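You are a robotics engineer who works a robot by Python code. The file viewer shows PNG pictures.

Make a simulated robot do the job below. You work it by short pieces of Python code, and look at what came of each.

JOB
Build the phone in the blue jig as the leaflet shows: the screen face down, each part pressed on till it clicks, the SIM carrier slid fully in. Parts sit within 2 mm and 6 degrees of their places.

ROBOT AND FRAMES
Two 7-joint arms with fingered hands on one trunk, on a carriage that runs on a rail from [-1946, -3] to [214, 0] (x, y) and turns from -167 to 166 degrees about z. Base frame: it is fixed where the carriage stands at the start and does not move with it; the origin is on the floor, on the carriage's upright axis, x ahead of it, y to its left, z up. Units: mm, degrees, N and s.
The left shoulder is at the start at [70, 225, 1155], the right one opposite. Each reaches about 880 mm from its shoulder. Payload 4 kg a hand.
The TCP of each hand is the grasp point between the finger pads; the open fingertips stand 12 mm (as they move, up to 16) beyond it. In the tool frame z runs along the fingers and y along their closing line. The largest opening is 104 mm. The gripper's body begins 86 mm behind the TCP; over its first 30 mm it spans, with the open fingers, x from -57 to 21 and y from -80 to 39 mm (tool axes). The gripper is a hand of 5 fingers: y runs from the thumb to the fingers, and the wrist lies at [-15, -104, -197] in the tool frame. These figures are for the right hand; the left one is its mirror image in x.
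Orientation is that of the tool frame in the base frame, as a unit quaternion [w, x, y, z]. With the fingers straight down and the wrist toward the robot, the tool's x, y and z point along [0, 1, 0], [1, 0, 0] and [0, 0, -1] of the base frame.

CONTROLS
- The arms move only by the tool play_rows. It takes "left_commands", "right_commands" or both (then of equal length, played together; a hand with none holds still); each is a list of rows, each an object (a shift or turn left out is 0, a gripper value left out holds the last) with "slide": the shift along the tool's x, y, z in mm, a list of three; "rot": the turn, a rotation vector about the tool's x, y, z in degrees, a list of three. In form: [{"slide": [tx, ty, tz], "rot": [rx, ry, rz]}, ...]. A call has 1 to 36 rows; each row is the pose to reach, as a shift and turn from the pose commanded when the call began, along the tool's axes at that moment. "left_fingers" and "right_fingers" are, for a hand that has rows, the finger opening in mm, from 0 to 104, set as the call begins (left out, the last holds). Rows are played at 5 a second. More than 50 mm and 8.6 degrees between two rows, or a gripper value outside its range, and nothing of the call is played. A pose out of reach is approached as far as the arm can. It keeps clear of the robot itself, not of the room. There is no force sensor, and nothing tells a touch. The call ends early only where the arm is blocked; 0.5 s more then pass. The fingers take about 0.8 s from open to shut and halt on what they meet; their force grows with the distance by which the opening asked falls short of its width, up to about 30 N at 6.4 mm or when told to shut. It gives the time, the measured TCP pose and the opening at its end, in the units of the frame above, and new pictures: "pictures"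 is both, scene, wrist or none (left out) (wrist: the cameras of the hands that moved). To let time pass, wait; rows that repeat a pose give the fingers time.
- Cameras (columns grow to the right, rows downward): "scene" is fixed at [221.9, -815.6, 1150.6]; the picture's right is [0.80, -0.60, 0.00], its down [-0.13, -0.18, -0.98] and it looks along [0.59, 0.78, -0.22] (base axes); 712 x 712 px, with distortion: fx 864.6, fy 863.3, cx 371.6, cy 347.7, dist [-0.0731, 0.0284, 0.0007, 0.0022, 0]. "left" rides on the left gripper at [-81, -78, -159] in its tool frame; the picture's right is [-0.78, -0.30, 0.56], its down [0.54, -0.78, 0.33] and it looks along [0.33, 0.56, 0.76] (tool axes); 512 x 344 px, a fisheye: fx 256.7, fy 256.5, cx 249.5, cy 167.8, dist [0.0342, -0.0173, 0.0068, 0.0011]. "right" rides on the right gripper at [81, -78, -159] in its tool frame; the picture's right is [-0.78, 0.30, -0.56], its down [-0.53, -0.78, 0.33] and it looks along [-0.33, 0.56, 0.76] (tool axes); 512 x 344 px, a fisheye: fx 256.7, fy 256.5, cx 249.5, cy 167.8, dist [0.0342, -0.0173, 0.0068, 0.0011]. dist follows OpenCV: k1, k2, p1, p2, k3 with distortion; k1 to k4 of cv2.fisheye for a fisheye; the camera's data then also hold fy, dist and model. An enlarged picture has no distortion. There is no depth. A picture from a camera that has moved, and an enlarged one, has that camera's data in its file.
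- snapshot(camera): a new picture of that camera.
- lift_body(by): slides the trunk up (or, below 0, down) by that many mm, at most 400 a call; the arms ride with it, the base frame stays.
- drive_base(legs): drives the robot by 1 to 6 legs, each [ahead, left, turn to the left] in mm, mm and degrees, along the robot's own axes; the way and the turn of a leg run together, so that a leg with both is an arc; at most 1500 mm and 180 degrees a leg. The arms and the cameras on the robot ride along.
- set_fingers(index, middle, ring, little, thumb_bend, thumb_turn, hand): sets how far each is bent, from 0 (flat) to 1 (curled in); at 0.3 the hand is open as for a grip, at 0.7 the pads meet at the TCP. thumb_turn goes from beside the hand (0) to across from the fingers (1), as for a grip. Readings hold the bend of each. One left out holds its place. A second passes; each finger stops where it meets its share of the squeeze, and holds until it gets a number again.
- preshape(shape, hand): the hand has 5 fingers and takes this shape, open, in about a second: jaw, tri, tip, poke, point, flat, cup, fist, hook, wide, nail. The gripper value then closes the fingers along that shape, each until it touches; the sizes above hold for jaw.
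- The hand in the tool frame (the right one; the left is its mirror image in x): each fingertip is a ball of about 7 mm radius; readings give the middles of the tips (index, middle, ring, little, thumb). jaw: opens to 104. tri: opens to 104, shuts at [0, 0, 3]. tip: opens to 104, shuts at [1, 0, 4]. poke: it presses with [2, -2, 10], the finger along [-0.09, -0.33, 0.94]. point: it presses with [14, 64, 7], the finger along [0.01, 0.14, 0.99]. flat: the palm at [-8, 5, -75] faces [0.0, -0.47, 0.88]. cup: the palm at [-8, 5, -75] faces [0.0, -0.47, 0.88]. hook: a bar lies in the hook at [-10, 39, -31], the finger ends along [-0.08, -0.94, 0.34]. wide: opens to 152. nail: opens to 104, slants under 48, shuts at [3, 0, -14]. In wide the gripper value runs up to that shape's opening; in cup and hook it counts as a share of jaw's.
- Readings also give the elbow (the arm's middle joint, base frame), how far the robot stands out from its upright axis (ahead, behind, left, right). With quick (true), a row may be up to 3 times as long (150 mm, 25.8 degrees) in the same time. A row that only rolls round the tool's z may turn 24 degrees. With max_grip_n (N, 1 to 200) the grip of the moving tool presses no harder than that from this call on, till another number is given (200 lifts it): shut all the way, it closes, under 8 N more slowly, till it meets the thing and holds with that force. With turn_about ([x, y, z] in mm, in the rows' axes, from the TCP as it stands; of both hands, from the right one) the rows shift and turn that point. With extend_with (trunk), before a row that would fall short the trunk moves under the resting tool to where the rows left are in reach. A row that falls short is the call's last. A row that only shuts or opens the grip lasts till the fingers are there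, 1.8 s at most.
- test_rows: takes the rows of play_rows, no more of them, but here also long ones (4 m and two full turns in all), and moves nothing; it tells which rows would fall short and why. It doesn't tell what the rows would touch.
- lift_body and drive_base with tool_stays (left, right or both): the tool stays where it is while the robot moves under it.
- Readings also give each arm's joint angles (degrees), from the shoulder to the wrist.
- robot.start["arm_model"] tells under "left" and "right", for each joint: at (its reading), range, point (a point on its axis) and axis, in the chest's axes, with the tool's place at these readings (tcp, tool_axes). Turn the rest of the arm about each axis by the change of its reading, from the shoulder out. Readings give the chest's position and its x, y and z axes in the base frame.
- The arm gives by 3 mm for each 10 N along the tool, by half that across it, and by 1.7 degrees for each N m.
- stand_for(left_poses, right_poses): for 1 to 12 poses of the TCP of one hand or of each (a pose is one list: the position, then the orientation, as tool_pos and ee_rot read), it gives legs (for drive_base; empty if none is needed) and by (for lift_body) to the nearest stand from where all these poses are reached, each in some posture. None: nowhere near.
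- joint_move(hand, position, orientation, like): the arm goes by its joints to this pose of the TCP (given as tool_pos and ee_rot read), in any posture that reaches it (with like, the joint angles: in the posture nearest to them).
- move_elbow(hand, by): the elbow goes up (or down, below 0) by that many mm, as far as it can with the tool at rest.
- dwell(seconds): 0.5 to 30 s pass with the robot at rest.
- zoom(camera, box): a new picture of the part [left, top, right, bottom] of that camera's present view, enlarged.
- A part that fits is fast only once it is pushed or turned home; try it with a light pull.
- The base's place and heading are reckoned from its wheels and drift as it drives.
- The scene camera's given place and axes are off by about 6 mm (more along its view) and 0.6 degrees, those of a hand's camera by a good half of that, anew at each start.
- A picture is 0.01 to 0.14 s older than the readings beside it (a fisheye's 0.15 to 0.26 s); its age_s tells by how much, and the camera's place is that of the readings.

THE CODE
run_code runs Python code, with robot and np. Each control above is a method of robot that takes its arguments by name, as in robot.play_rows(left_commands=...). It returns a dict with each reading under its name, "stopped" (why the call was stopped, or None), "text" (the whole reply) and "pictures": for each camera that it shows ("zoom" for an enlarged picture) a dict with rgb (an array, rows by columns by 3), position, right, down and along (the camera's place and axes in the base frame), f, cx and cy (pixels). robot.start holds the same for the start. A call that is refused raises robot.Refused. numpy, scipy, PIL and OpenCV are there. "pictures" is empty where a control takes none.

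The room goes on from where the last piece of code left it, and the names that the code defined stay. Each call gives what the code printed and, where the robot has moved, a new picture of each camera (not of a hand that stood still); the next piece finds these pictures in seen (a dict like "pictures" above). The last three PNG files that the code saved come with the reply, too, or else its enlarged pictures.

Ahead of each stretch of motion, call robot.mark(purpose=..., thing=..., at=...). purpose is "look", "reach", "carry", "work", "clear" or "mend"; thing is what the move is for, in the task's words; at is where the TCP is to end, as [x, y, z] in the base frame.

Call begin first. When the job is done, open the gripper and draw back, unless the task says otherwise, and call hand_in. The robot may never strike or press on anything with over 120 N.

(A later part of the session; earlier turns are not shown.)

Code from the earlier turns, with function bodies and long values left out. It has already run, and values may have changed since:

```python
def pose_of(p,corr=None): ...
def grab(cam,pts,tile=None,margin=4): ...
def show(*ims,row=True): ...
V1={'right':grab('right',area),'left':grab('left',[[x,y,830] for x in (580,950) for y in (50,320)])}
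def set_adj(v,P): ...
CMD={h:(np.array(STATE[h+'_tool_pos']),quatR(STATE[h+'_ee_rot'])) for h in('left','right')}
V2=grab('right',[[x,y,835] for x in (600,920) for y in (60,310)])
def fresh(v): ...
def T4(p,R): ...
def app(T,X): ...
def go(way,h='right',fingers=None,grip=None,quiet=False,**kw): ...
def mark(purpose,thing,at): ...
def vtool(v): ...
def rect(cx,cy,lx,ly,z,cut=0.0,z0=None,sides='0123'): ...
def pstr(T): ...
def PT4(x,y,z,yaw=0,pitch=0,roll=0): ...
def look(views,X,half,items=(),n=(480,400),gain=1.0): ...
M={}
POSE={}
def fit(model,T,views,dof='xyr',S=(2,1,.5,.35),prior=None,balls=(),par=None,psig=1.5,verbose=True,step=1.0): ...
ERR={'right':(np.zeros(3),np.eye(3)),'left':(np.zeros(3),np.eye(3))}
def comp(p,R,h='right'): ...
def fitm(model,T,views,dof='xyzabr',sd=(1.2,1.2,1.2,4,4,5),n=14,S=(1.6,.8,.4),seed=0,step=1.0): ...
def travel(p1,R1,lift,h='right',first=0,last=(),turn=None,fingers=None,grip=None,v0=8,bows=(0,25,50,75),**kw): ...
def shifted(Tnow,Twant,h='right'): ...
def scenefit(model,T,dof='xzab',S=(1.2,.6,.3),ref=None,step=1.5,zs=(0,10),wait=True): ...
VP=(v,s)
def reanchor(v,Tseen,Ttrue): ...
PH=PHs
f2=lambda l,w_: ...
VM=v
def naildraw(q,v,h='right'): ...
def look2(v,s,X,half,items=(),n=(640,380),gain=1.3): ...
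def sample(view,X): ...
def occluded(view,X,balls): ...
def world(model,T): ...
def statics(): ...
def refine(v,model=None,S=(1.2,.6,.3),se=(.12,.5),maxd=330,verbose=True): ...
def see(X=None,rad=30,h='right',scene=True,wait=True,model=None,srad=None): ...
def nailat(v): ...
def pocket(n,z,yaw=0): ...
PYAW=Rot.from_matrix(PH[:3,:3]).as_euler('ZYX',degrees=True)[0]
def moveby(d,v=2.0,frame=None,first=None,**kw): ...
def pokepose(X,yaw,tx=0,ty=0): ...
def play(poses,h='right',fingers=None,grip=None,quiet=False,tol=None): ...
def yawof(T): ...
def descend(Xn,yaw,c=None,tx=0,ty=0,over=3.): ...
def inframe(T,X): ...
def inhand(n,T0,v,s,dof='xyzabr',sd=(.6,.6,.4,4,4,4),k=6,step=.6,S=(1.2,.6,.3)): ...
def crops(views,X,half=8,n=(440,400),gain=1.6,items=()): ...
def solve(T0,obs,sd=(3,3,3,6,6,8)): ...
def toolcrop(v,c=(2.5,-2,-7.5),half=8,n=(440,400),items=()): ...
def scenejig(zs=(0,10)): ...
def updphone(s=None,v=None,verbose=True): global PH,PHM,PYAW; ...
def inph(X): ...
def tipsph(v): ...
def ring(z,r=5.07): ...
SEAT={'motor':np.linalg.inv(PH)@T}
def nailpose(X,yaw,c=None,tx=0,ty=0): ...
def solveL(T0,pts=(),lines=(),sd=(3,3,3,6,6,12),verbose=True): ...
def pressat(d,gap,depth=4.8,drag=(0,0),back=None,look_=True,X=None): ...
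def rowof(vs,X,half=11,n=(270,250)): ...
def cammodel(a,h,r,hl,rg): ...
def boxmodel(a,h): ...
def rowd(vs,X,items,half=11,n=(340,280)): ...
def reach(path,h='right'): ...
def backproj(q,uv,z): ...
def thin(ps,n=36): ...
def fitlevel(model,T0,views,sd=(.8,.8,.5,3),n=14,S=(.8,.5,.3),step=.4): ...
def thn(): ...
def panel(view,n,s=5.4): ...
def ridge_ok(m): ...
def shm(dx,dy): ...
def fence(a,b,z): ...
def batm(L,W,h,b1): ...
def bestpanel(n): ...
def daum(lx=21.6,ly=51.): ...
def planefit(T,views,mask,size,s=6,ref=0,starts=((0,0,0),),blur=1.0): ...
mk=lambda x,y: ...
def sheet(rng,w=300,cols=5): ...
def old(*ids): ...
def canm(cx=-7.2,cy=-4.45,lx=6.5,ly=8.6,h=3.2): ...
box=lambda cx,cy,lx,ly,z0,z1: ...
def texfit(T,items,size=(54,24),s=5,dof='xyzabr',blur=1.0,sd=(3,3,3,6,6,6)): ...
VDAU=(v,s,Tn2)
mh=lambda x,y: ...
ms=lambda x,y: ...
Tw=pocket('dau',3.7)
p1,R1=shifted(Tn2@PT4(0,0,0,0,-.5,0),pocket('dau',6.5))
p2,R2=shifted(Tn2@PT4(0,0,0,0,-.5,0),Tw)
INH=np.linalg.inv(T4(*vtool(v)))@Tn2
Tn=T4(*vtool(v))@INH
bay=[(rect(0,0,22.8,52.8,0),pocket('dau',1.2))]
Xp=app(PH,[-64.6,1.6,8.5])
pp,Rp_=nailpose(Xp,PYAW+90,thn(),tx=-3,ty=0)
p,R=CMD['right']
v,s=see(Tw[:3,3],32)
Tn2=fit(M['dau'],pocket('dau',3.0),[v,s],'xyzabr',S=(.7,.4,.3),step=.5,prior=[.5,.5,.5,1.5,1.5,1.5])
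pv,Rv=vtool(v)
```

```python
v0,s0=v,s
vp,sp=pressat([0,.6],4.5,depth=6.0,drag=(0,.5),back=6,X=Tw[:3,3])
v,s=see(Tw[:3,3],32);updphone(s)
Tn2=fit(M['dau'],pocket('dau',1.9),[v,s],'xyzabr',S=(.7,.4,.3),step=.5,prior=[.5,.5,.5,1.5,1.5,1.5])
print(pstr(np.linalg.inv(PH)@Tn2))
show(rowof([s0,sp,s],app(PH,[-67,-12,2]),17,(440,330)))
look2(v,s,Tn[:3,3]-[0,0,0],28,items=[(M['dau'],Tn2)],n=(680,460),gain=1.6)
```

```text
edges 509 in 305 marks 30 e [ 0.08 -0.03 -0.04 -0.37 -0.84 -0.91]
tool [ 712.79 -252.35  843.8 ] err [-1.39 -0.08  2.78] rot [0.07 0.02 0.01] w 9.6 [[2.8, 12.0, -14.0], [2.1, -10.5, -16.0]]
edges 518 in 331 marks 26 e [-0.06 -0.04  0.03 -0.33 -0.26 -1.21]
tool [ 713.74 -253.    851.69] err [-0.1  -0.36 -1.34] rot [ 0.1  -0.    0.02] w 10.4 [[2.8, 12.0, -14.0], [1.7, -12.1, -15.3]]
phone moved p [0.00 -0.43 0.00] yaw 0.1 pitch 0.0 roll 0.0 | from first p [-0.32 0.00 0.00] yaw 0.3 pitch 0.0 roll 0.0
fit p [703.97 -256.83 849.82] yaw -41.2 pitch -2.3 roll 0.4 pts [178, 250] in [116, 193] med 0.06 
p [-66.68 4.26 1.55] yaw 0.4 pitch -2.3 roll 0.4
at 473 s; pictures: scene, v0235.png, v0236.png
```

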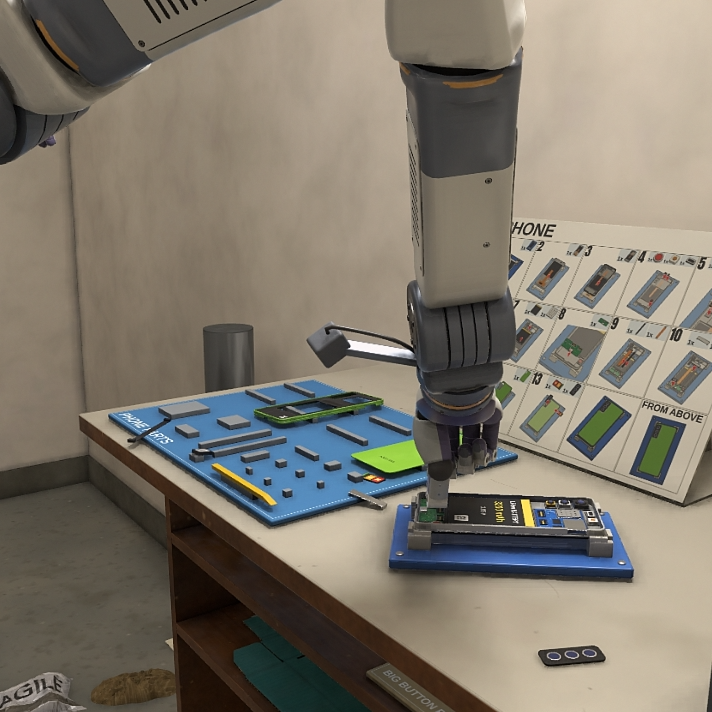

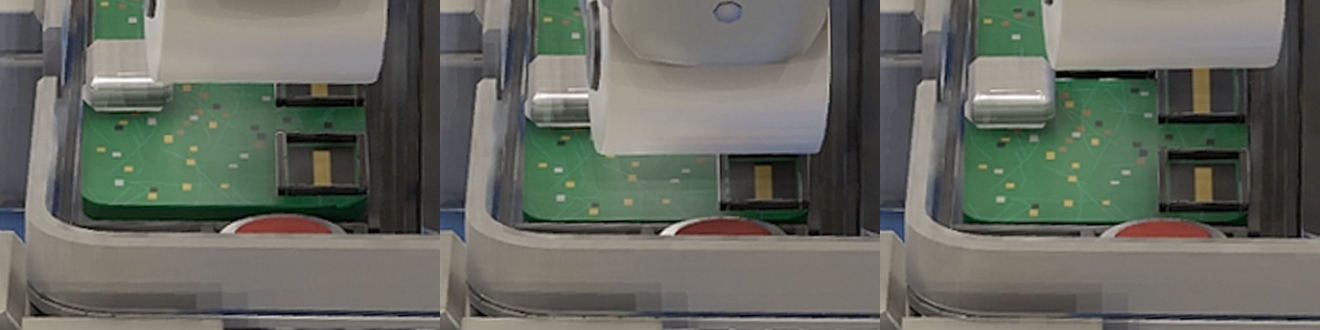

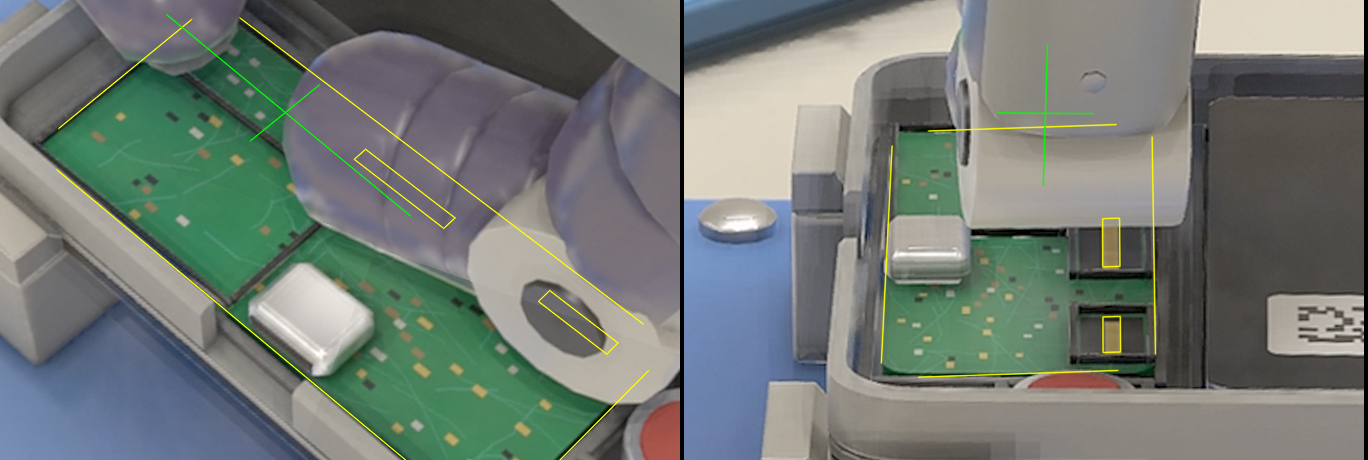

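```python
SEAT['dau']=PT4(-66.85,4.3,1.8)
Xb=np.array([617,185,829.]);Xo=np.array([843,-104,837.])
sb=fresh(grab('scene',[Xb+[a,b,c] for a in(-45,45) for b in(-40,40) for c in(-8,10)]))
look([sb],Xb,42,n=(1000,560),gain=1.4)
look([V2,VM],Xb,55,n=(660,560),gain=1.5)
look([V1['right'],V1['left']],Xb,55,n=(660,560),gain=1.5)
```

```text
at 473 s; pictures: v0237.png, v0238.png, v0239.png
```

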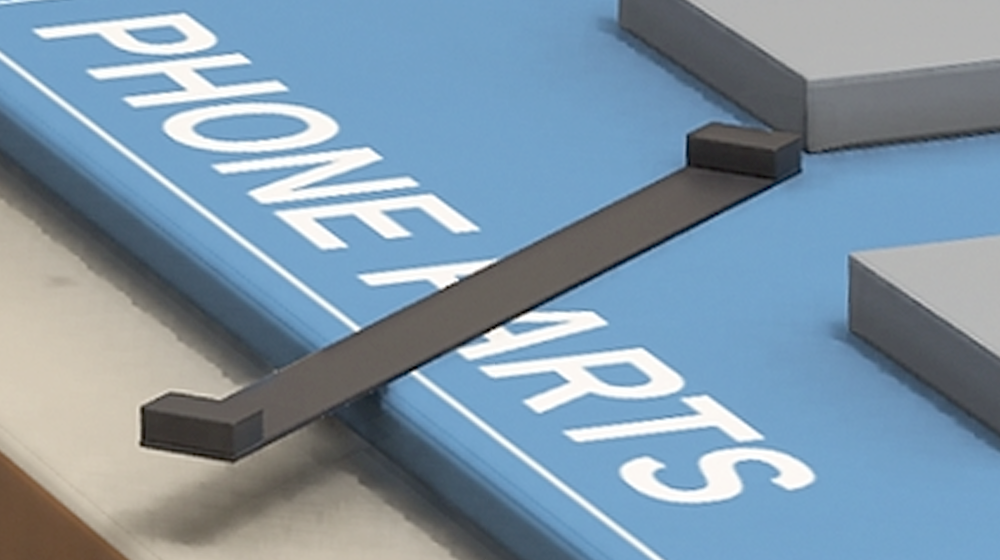

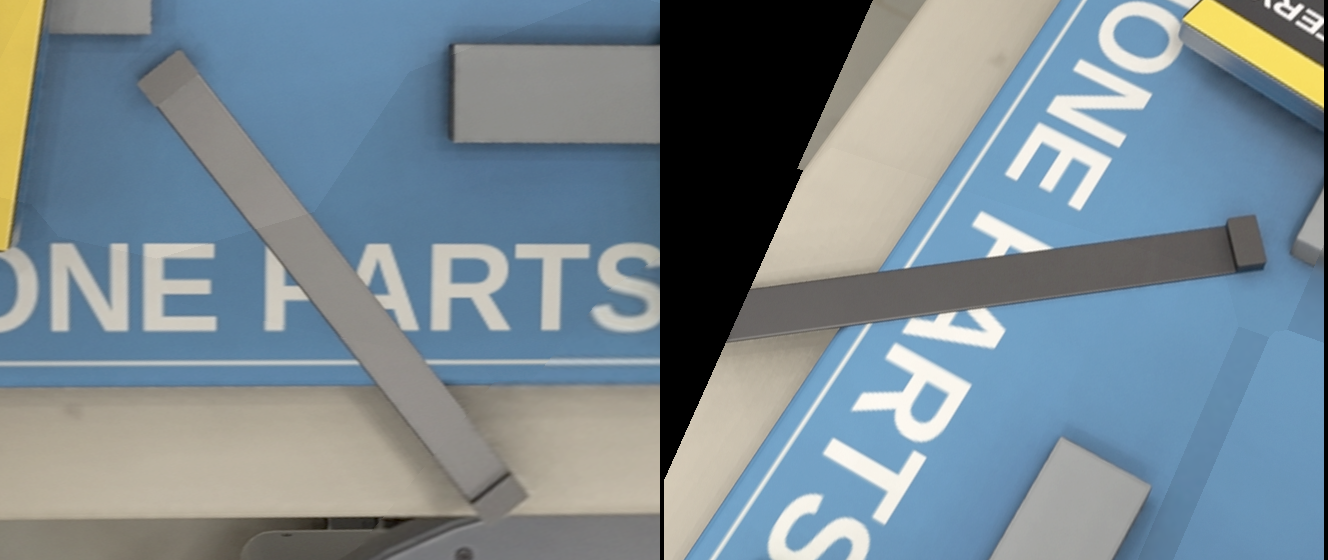

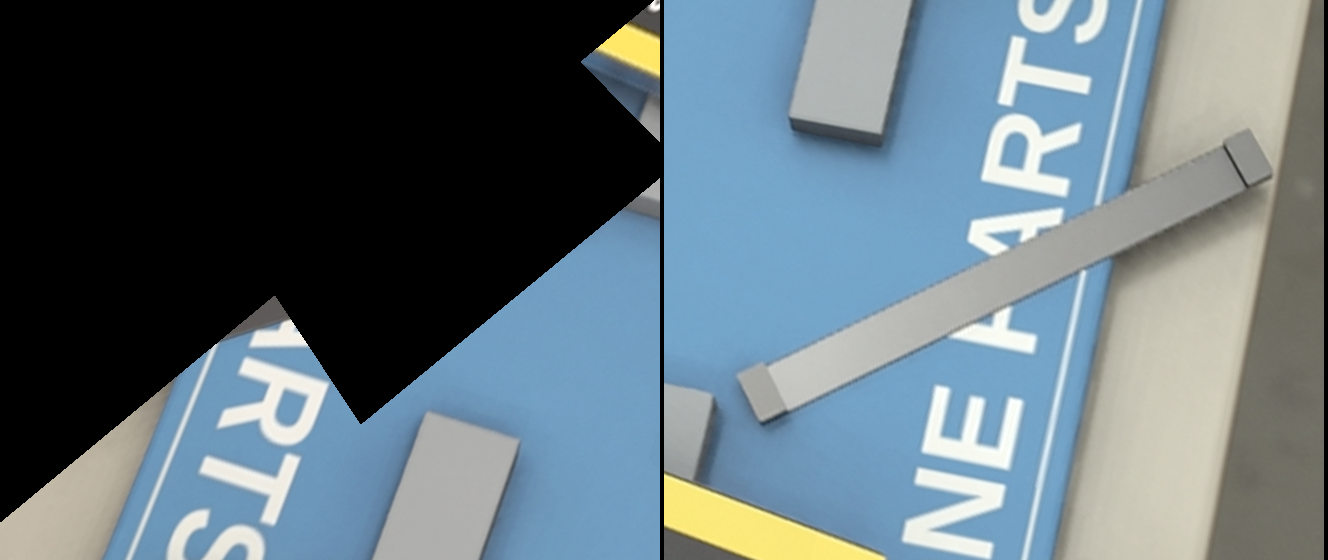

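```python
so=fresh(grab('scene',[Xo+[a,b,c] for a in(-45,45) for b in(-45,45) for c in(-4,8)]))
vo=dict(v);vo['tiles']=list(v['tiles'])
g=grab('right',[Xo+[a,b,c] for a in(-40,40) for b in(-45,45) for c in(-4,8)]+[[741,-116,830],[690,-135,830],[720,-175,825]])
print(len(g['tiles']))
```

```text
6
at 473 s; pictures: 3573_zoom.png, 3574_zoom.png, 3575_zoom.png
```

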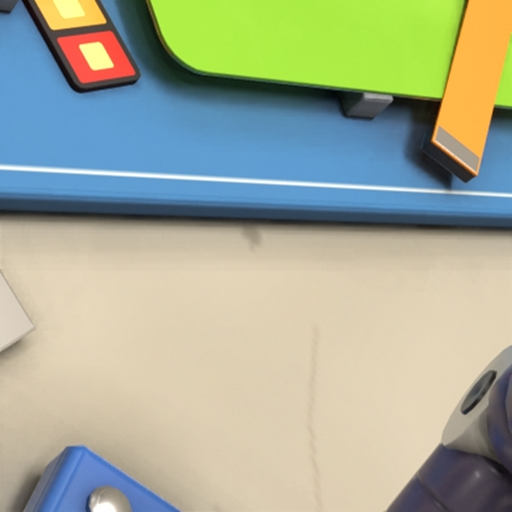

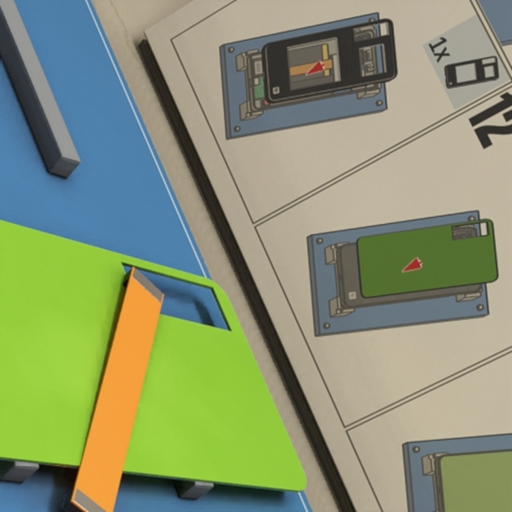

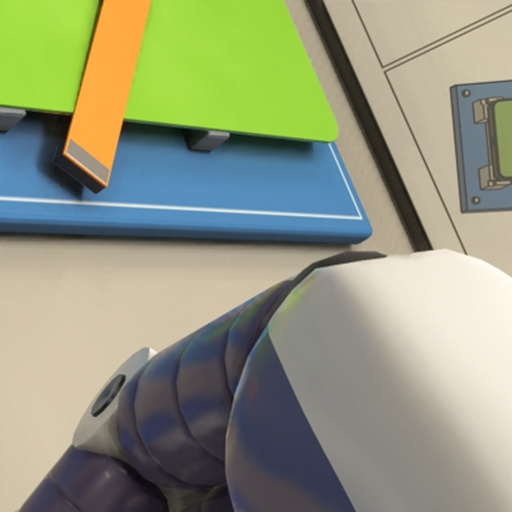

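```python
vo['tiles']+=g['tiles'];set_adj(vo,pose_of(v['raw']))
VO=vo
look([vo,V1['right']],Xo,55,n=(660,560),gain=1.1)
look([so],Xo,30,n=(900,500),gain=1.1)
for i,w_ in enumerate(VP): print(i,type(w_),[ (x['cam'],pose_of(x['raw'])[1].round(0)) for x in (w_ if isinstance(w_,(tuple,list)) else [w_])])
```

```text
0 <class 'dict'> [('right', array([ 725., -229., 1060.]))]
1 <class 'dict'> [('scene', array([ 223., -814., 1155.]))]
at 473 s; pictures: v0240.png, v0241.png
```

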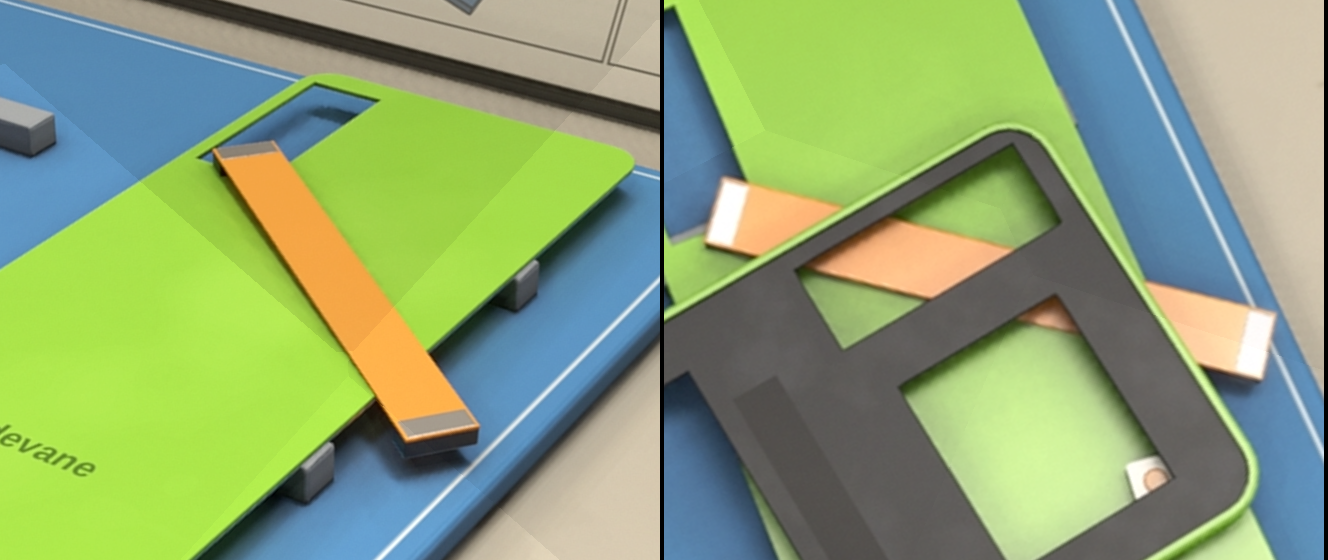

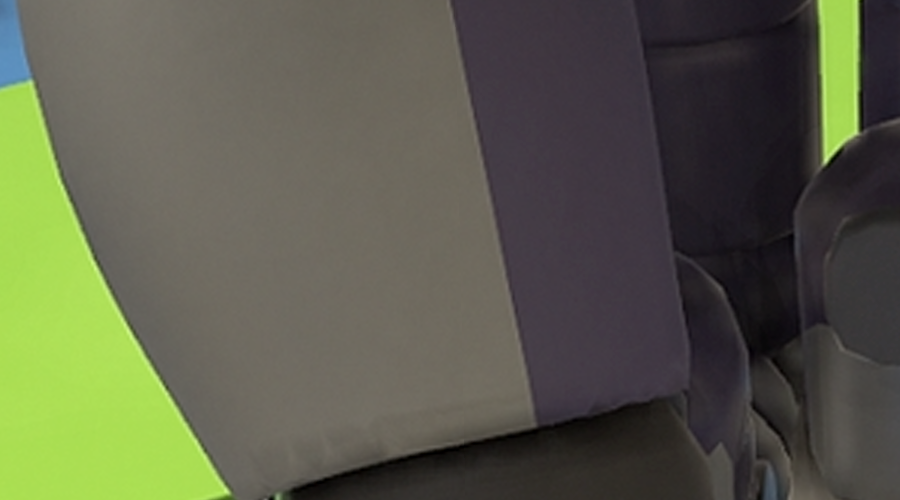

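```python
def boxm(cx,cy,lx,ly,z0,z1,cut=.3): return rect(cx,cy,lx,ly,z1,cut=cut)
def bfm(L=90.6,ws=8.,cl=4.8,cw=9.,h=3.2):
    return rect(0,0,L-cl-2,ws,.4,sides='13')+rect(L/2,0,cl,cw,h,cut=.3)+rect(-L/2,0,cl,cw,h,cut=.3)
Tb=PT4(617,184.5,827.4,38)
Tb=fitm(bfm(),Tb,[V2,V1['left'],VM,sb],'xyr',sd=(1.5,1.5,0,0,0,2),n=10,step=.6)
Tb,pb=fit(bfm,Tb,[V2,V1['left'],VM,sb],'xyr',par=[90.6,8,4.8,9,3.2],S=(.7,.4,.3),step=.5)
for e in(-1,1):
    X=app(Tb,[e*44,0,1.5])
    show(rowd([sb,V2,V1['left'],VM if e>0 else VDAU[0]],X,[(bfm(*pb)+box(e*pb[0]/2,0,pb[2],pb[3],0,pb[4]),Tb)],half=9,n=(380,330)))
    
```

```text
scores [385, 373, 373, 372, 366]
fit p [614.93 183.86 827.40] yaw 38.5 pitch 0.0 roll 0.0 pts [253, 274, 203, 351] in [186, 115, 189, 127] med 0.10 
fit p [614.88 183.83 827.40] yaw 38.6 pitch 0.0 roll 0.0 pts [403, 363, 344, 417] in [284, 156, 316, 394] med 0.05 [90.53  8.82  5.02  8.99  3.27]
at 473 s; pictures: v0242.png, v0243.png
```

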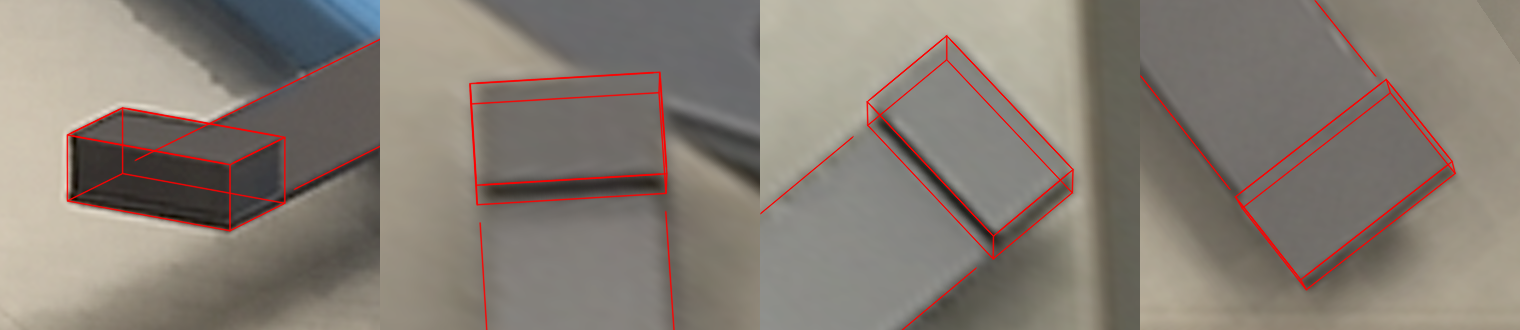

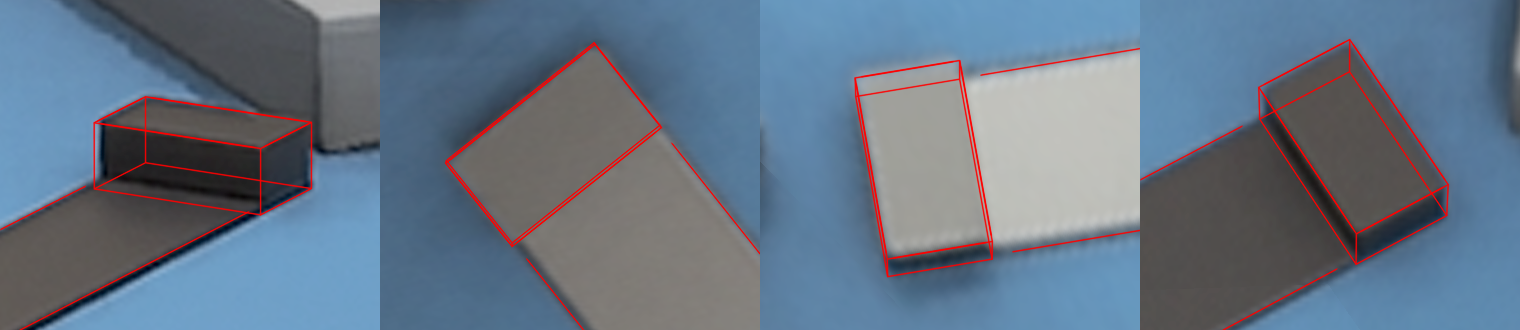

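```python
POSE['bflex_up']=Tb
def flexm(w): return rect(0,0,95.5,w,0,cut=.4)+rect(45.25,0,4,w-1,0,cut=.3)+rect(-45.25,0,4,w-1,0,cut=.3)
M['ofl']=flexm(12);M['bfl']=flexm(9)
sdau=VDAU[1]
To=PT4(843.5,-104,837,51.6,-2.3,0)
To=fitm(M['ofl'],To,[VO,V1['right'],VP[0]],'xyzr',sd=(2,2,.6,0,0,2),n=12,step=.6)
To=fit(M['ofl'],To,[VO,V1['right'],VP[0]],'xyzbr',S=(.5,.3),step=.6)
for e in(-1,1): show(rowd([VO,V1['right'],VP[0],VP[1]],app(To,[e*42,0,0]),[(M['ofl']+box(e*45.25,0,5,12,-3.3,0),To)],half=13,n=(380,330)))
```

```text
scores [264, 264, 261, 244, 243]
fit p [841.53 -105.13 839.47] yaw 53.3 pitch -2.3 roll -0.1 pts [392, 207, 154] in [224, 113, 62] med 0.11 
fit p [841.46 -105.12 839.57] yaw 53.1 pitch -2.0 roll -0.1 pts [416, 209, 151] in [235, 101, 62] med 0.11
at 473 s; pictures: v0244.png, v0245.png
```

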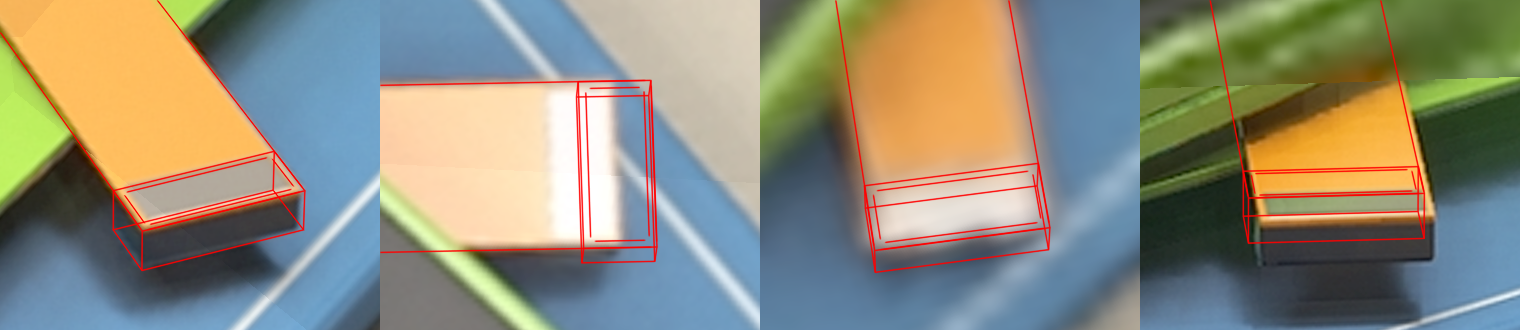

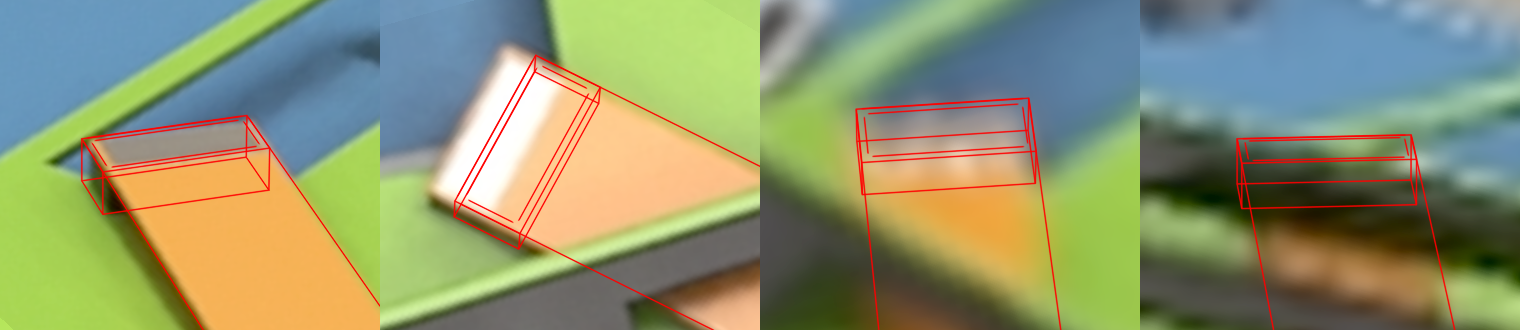

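```python
To=PT4(843.4,-103.4,836.9,53.1,-2.3,0)
Xn=app(To,[4,0,0]);Xn[2]=835.7
pg,Rg=nailpose(Xn,143.1,ty=0)
ERR['right']=(np.array([-.8,.3,-.9]),np.eye(3))
mark('reach','orange flex',pg)
travel(*comp(pg+[0,0,17],Rg),885,first=8,last=[comp(pg+[0,0,8],Rg)+(5,)],fingers=13)
v,s=see(To[:3,3],42,srad=42)
To1=fitm(M['ofl'],To,[v,s],'xyzr',sd=(1,1,.5,0,0,1),n=8,step=.6)
To1=fit(M['ofl'],To1,[v,s,VO],'xyzabr',S=(.5,.3),step=.6,prior=[1,1,1,2,2,2])
print('nail in flex',app(np.linalg.inv(To1),nailat(v)))
look2(v,s,To[:3,3],52,items=[(M['ofl'],To1)],n=(680,560),gain=1.1)
```

```text
t 478.7 right at [846.8 -96.3 838.3] err [-1.   1.6  0.4] rot err [0.05 0.15 0.03] w 13.5 tips [2.5, 14.5, -13.9] [2.2, -15.2, -16.1]
edges 411 in 299 marks 17 e [ 0.06 -0.11 -0.05 -0.04  0.59 -0.21]
tool [847.34 -96.77 837.71] err [-0.46  1.14 -0.19] rot [ 0.18 -0.08 -0.07] w 13.5 [[2.5, 14.5, -13.9], [2.2, -15.2, -16.1]]
scores [331, 331, 330, 324, 288]
fit p [844.99 -103.30 837.25] yaw 53.2 pitch -2.3 roll -0.0 pts [273, 433] in [218, 351] med 0.06 
fit p [845.00 -103.22 837.10] yaw 53.2 pitch -2.2 roll 1.4 pts [275, 437, 408] in [244, 283, 281] med 0.07 
nail in flex [4.03 1.57 7.12]
at 479 s; pictures: scene, right, v0246.png
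```

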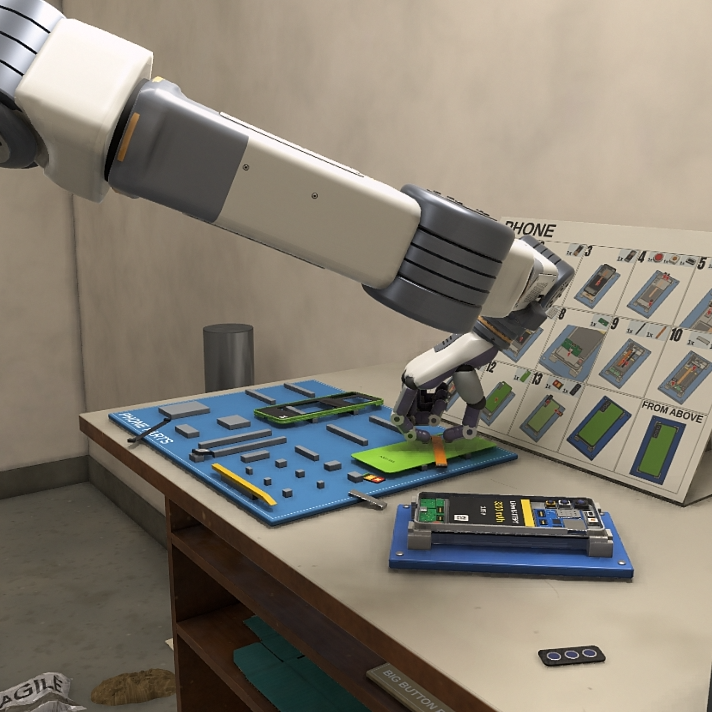

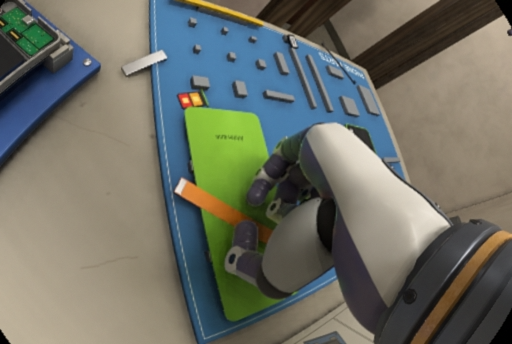

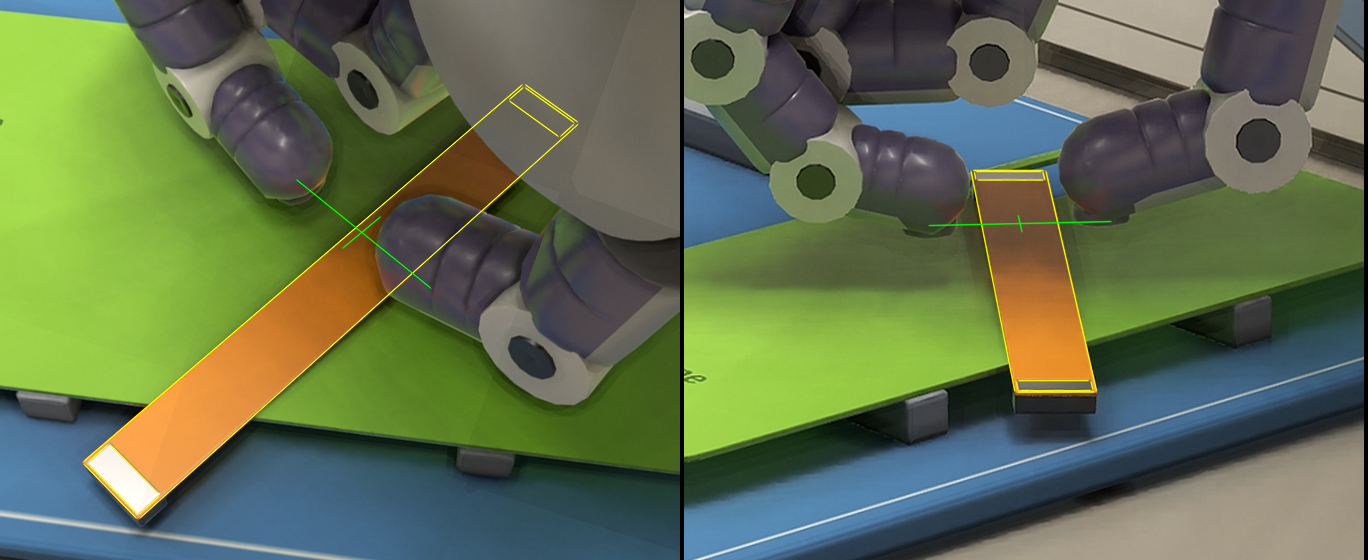

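```python
To=To1.copy();POSE['ofl']=To
Xn=app(To,[3,0,0]);Xn[2]=835.7
pg,Rg=nailpose(Xn,143.2,tx=-2.5,ty=0)
go([comp(pg+[0,0,3],Rg)+(3,),comp(pg,Rg)+(1.6,)],quiet=True)
v,s=see(To[:3,3],20)
print('nail in flex',app(np.linalg.inv(To),nailat(v)),nailat(v))
look2(v,s,Xn,20,items=[(M['ofl'],To)],n=(680,420),gain=1.2)
```

```text
edges 431 in 286 marks 17 e [ 0.07 -0.06  0.01  0.31  1.09 -0.21]
tool [849.16 -98.64 828.45] err [ 0.95  0.54 -0.78] rot [-0.11  0.03 -0.14] w 13.5 [[2.5, 14.5, -13.9], [2.2, -15.2, -16.1]]
nail in flex [ 3.32 -1.52 -2.06] [ 848.21 -101.38  835.13]
at 481 s; pictures: scene, right, v0247.png
```

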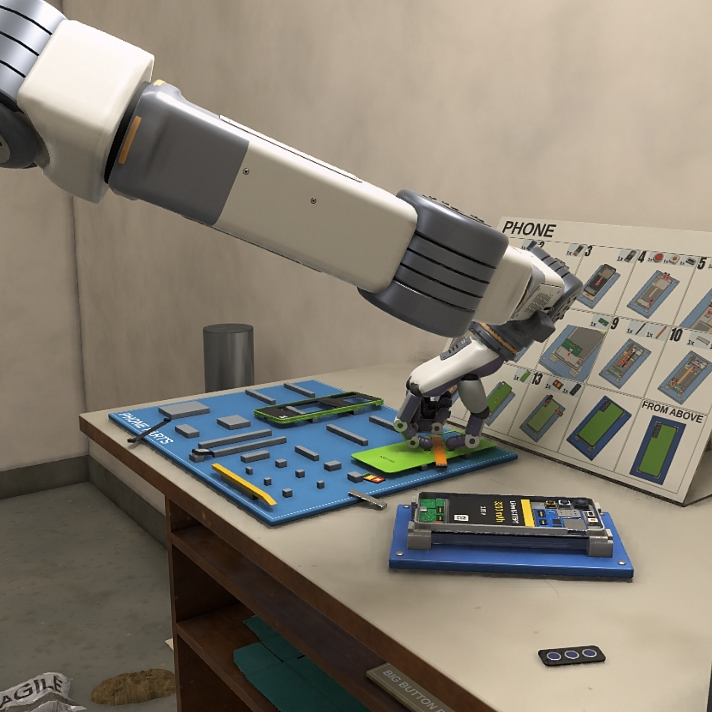

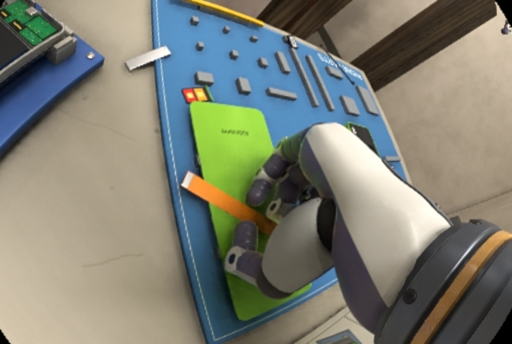

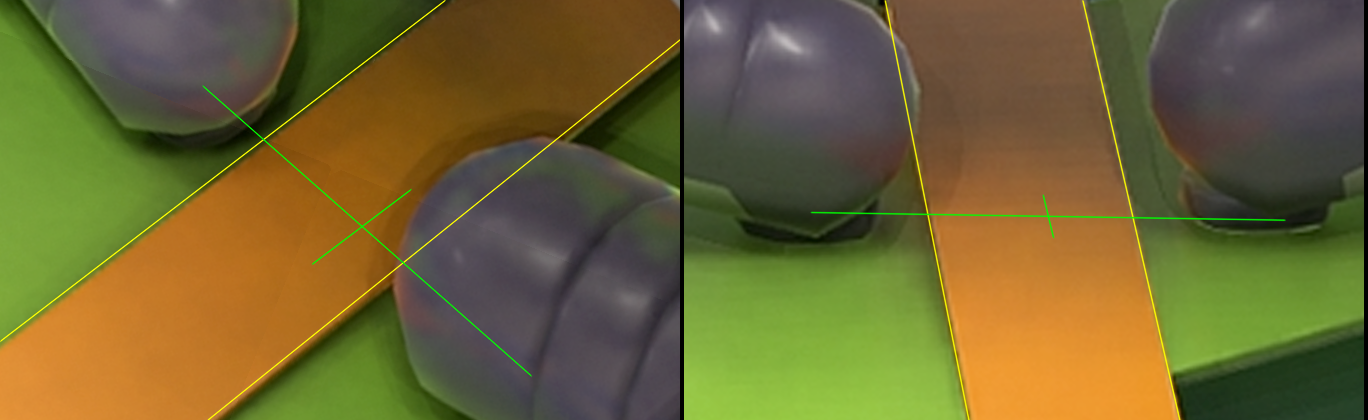

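```python
INH=np.linalg.inv(T4(*vtool(v)))@To
play([CMD['right']]*3,fingers=0,grip=3)
mark('carry','orange flex',app(PH,[-14,4.3,-2]))
p,R=CMD['right'];go([(p+[0,0,3],R,1.5),(p+[0,0,12],R,4.5)],quiet=True)
v,s=see(To[:3,3]+[0,0,12],42,srad=42)
Tn=T4(*vtool(v))@INH
Tn1=fitm(M['ofl'],Tn,[v,s],'xyzabr',sd=(.7,1,.7,3,2,3),n=10,step=.6)
print('moved in hand',pstr(np.linalg.inv(Tn)@Tn1))
look2(v,s,Tn[:3,3],52,items=[(M['ofl'],Tn1)],n=(680,560),gain=1.1)
look2(v,s,nailat(v),16,n=(680,400),gain=1.2)
```

```text
t 482.2 right at [848.7 -99.6 828.9] err [ 0.48 -0.42 -0.32] rot err [-0.25  0.13 -0.13] w 4.1 tips [4.3, 6.4, -14.0] [1.8, -11.7, -13.8]
edges 408 in 246 marks 17 e [ 0.02 -0.13 -0.01  0.65  0.19  0.03]
tool [849.07 -99.37 840.75] err [ 0.85 -0.18 -0.47] rot [-0.15 -0.02 -0.18] w 3.8 [[4.3, 6.4, -14.0], [1.8, -11.7, -13.8]]
scores [86, 70, 68, 68, 67]
fit p [846.32 -104.11 848.85] yaw 57.7 pitch -4.7 roll 15.4 pts [111, 144] in [63, 71] med 0.11 
moved in hand p [0.70 -1.26 -0.55] yaw 4.5 pitch -2.4 roll 14.2
at 484 s; pictures: scene, right, v0248.png, v0249.png
```

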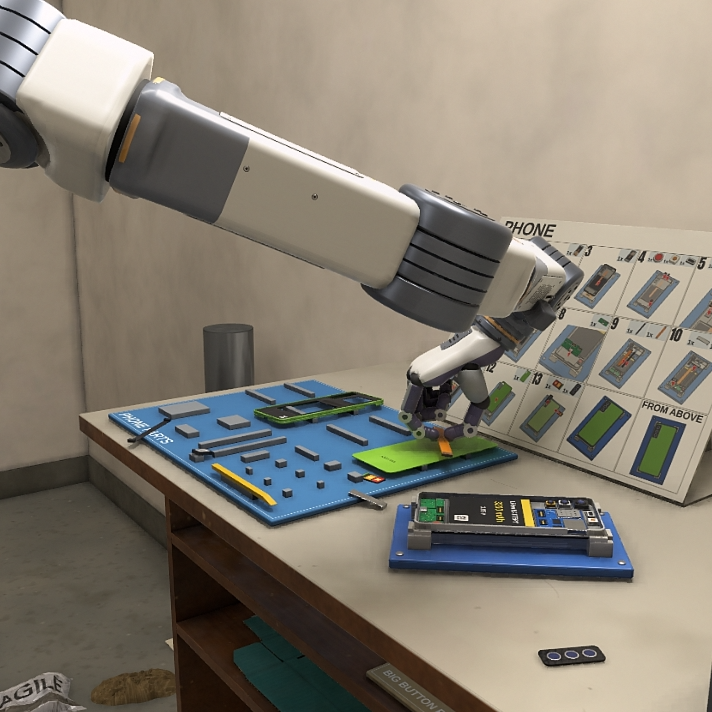

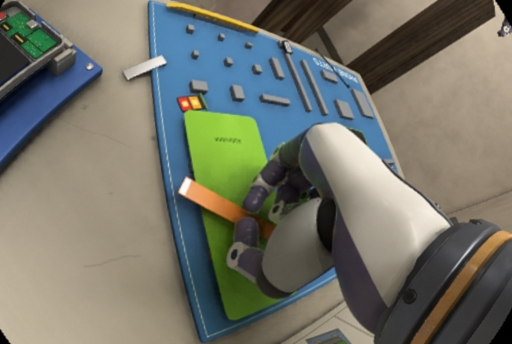

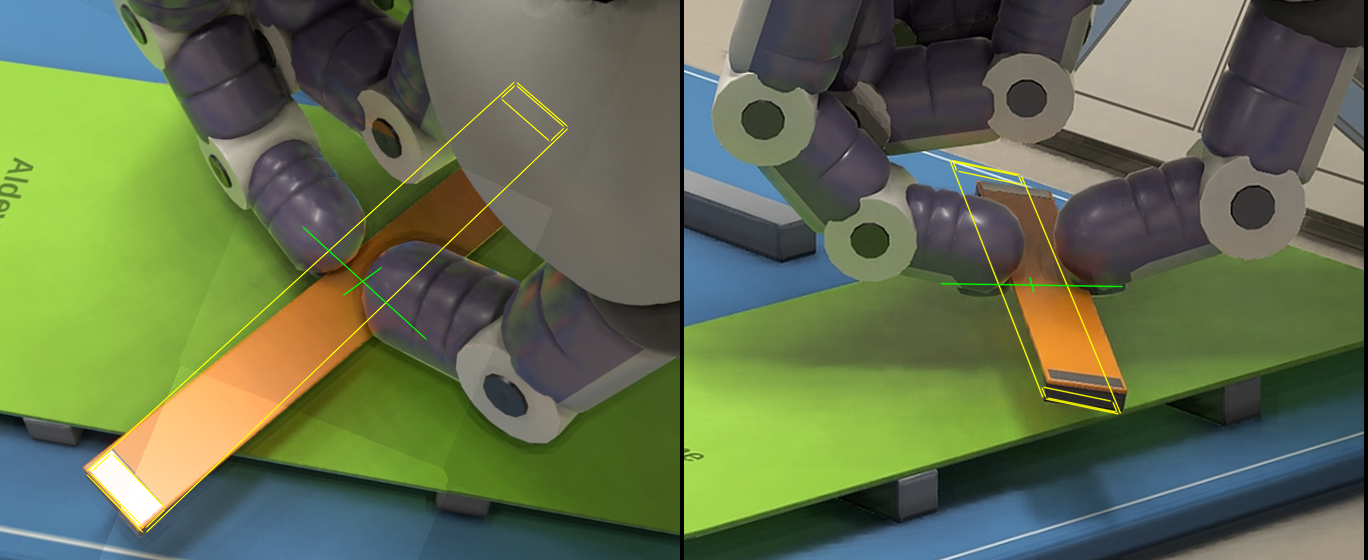

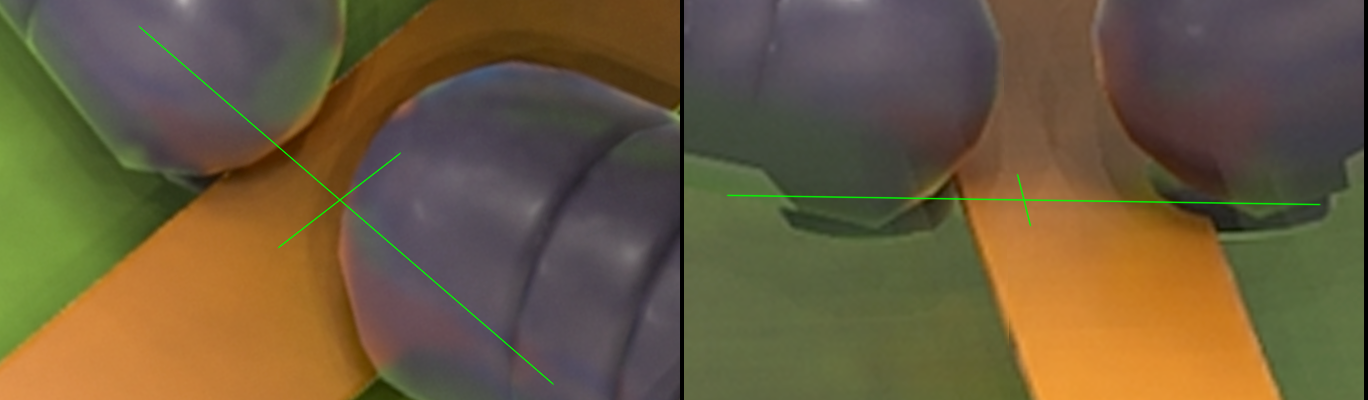

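```python
Tn0=Tn@PT4(0,-3,0,2,0,8)
Tn1=fitm(M['ofl'],Tn0,[v,s],'xyzabr',sd=(.7,1,.7,3,1.5,1.5),n=14,step=.6)
print('moved in hand',pstr(np.linalg.inv(Tn)@Tn1)); Tv=T4(*vtool(v))
print('edges in tool',app(np.linalg.inv(Tv)@Tn1,[[3,6,-.2],[3,-6,-.2]]),pstr(np.linalg.inv(Tv)@Tn1))
look2(v,s,Tn[:3,3],52,items=[(M['ofl'],Tn1)],n=(680,560),gain=1.1)
Q=crops([s],nailat(v)+[0,0,1],12,n=(1000,500),items=[(M['ofl']+rect(3,0,.01,12,0),Tn1)])
```

```text
scores [251, 249, 234, 228, 225]
fit p [848.24 -105.95 848.95] yaw 55.4 pitch -1.0 roll 10.1 pts [243, 278] in [199, 217] med 0.05 
moved in hand p [0.38 -3.89 -0.37] yaw 2.2 pitch 1.3 roll 8.9
edges in tool [[ 3.07  3.14 -8.97]
 [ 2.54 -8.74 -7.35]] p [5.81 -2.95 -8.30] yaw 177.6 pitch 1.2 roll -172.2
at 484 s; pictures: v0250.png, v0251.png
```

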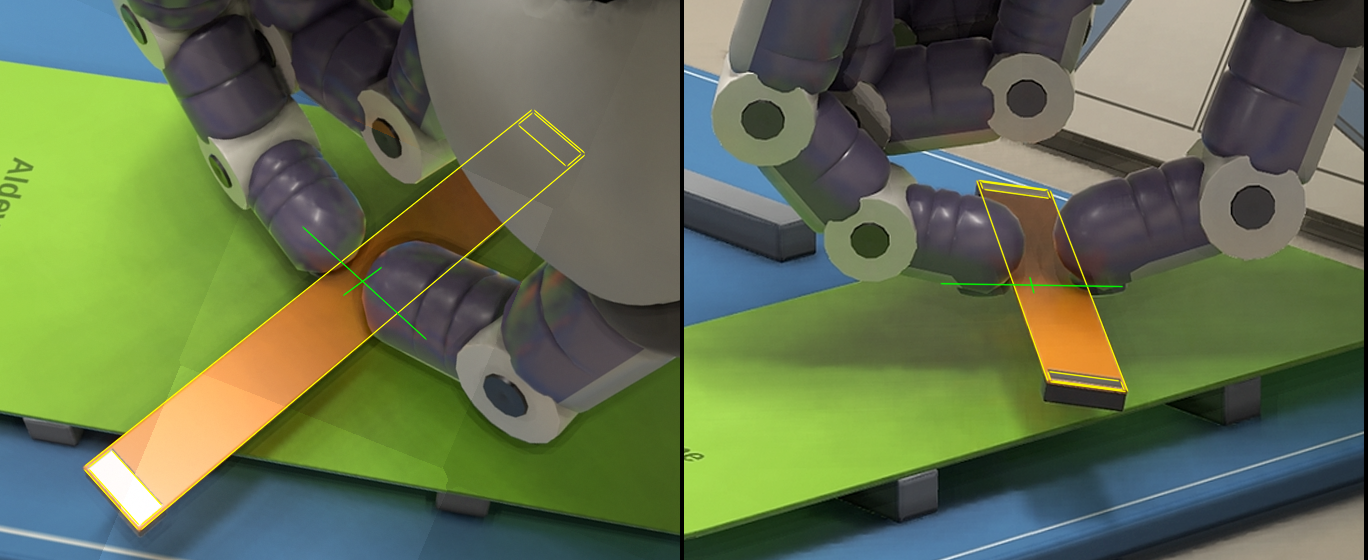

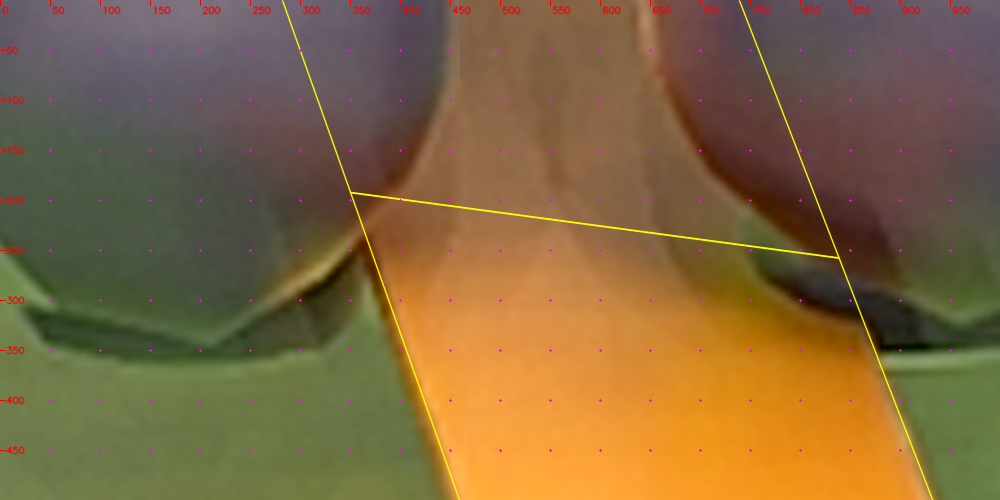

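```python
INH=np.linalg.inv(Tv)@Tn1
sj=scenejig();updphone(sj)
g=grab('right',[app(PH,[a,b,3]) for a in(-80,-50,40) for b in(-25,30)]);vj=dict(v);vj['tiles']=v['tiles']+g['tiles'];set_adj(vj,pose_of(v['raw']))
Tdau=fit(M['dau'],PH@SEAT['dau'],[sj,vj],'xyr',S=(.6,.4,.3),step=.5);print('dau',pstr(np.linalg.inv(PH)@Tdau))
Tdau=fit(M['dau'],Tdau,[sj,vj],'xyzabr',S=(.4,.3),step=.5,prior=[.4,.4,.4,1,1,1]);print('dau',pstr(np.linalg.inv(PH)@Tdau))
SOCK={'oM':(31.2,4.2),'bM':(31.2,-14.8),'oD':(-59.35,4.3),'bD':(-59.35,-14.75)}
def sockm(n): return rect(*SOCK[n],6.6,13.9 if n[0]=='o' else 10.9,2.8)+rect(*SOCK[n],1.4,10.2 if n[0]=='o' else 7.2,1.98)
allsock=sum([sockm(n) for n in SOCK],[])
show(rowd([sj],app(PH,[31,-5,2]),[(allsock,PH)],half=12,n=(640,520)),rowd([sj],app(PH,[-59,-5,2]),[(allsock,PH)],half=12,n=(640,520)))
show(rowd([vj],app(PH,[-59,-5,2]),[(allsock,PH)],half=22,n=(640,520)),rowd([vj],app(PH,[31,-5,2]),[(allsock,PH)],half=22,n=(640,520)))
```

```text
phone moved p [0.22 -0.20 0.00] yaw -0.3 pitch 0.0 roll 0.0 | from first p [-0.09 -0.20 0.00] yaw 0.0 pitch 0.0 roll 0.0
fit p [704.54 -256.70 850.07] yaw -41.9 pitch 0.0 roll 0.0 pts [308, 241] in [201, 107] med 0.09 
dau p [-66.59 4.56 1.80] yaw -0.0 pitch 0.0 roll 0.0
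fit p [704.51 -256.75 849.76] yaw -42.0 pitch 0.6 roll 0.4 pts [309, 251] in [209, 184] med 0.07 
dau p [-66.58 4.50 1.49] yaw -0.1 pitch 0.6 roll 0.4
at 484 s; pictures: v0252.png, v0253.png
```

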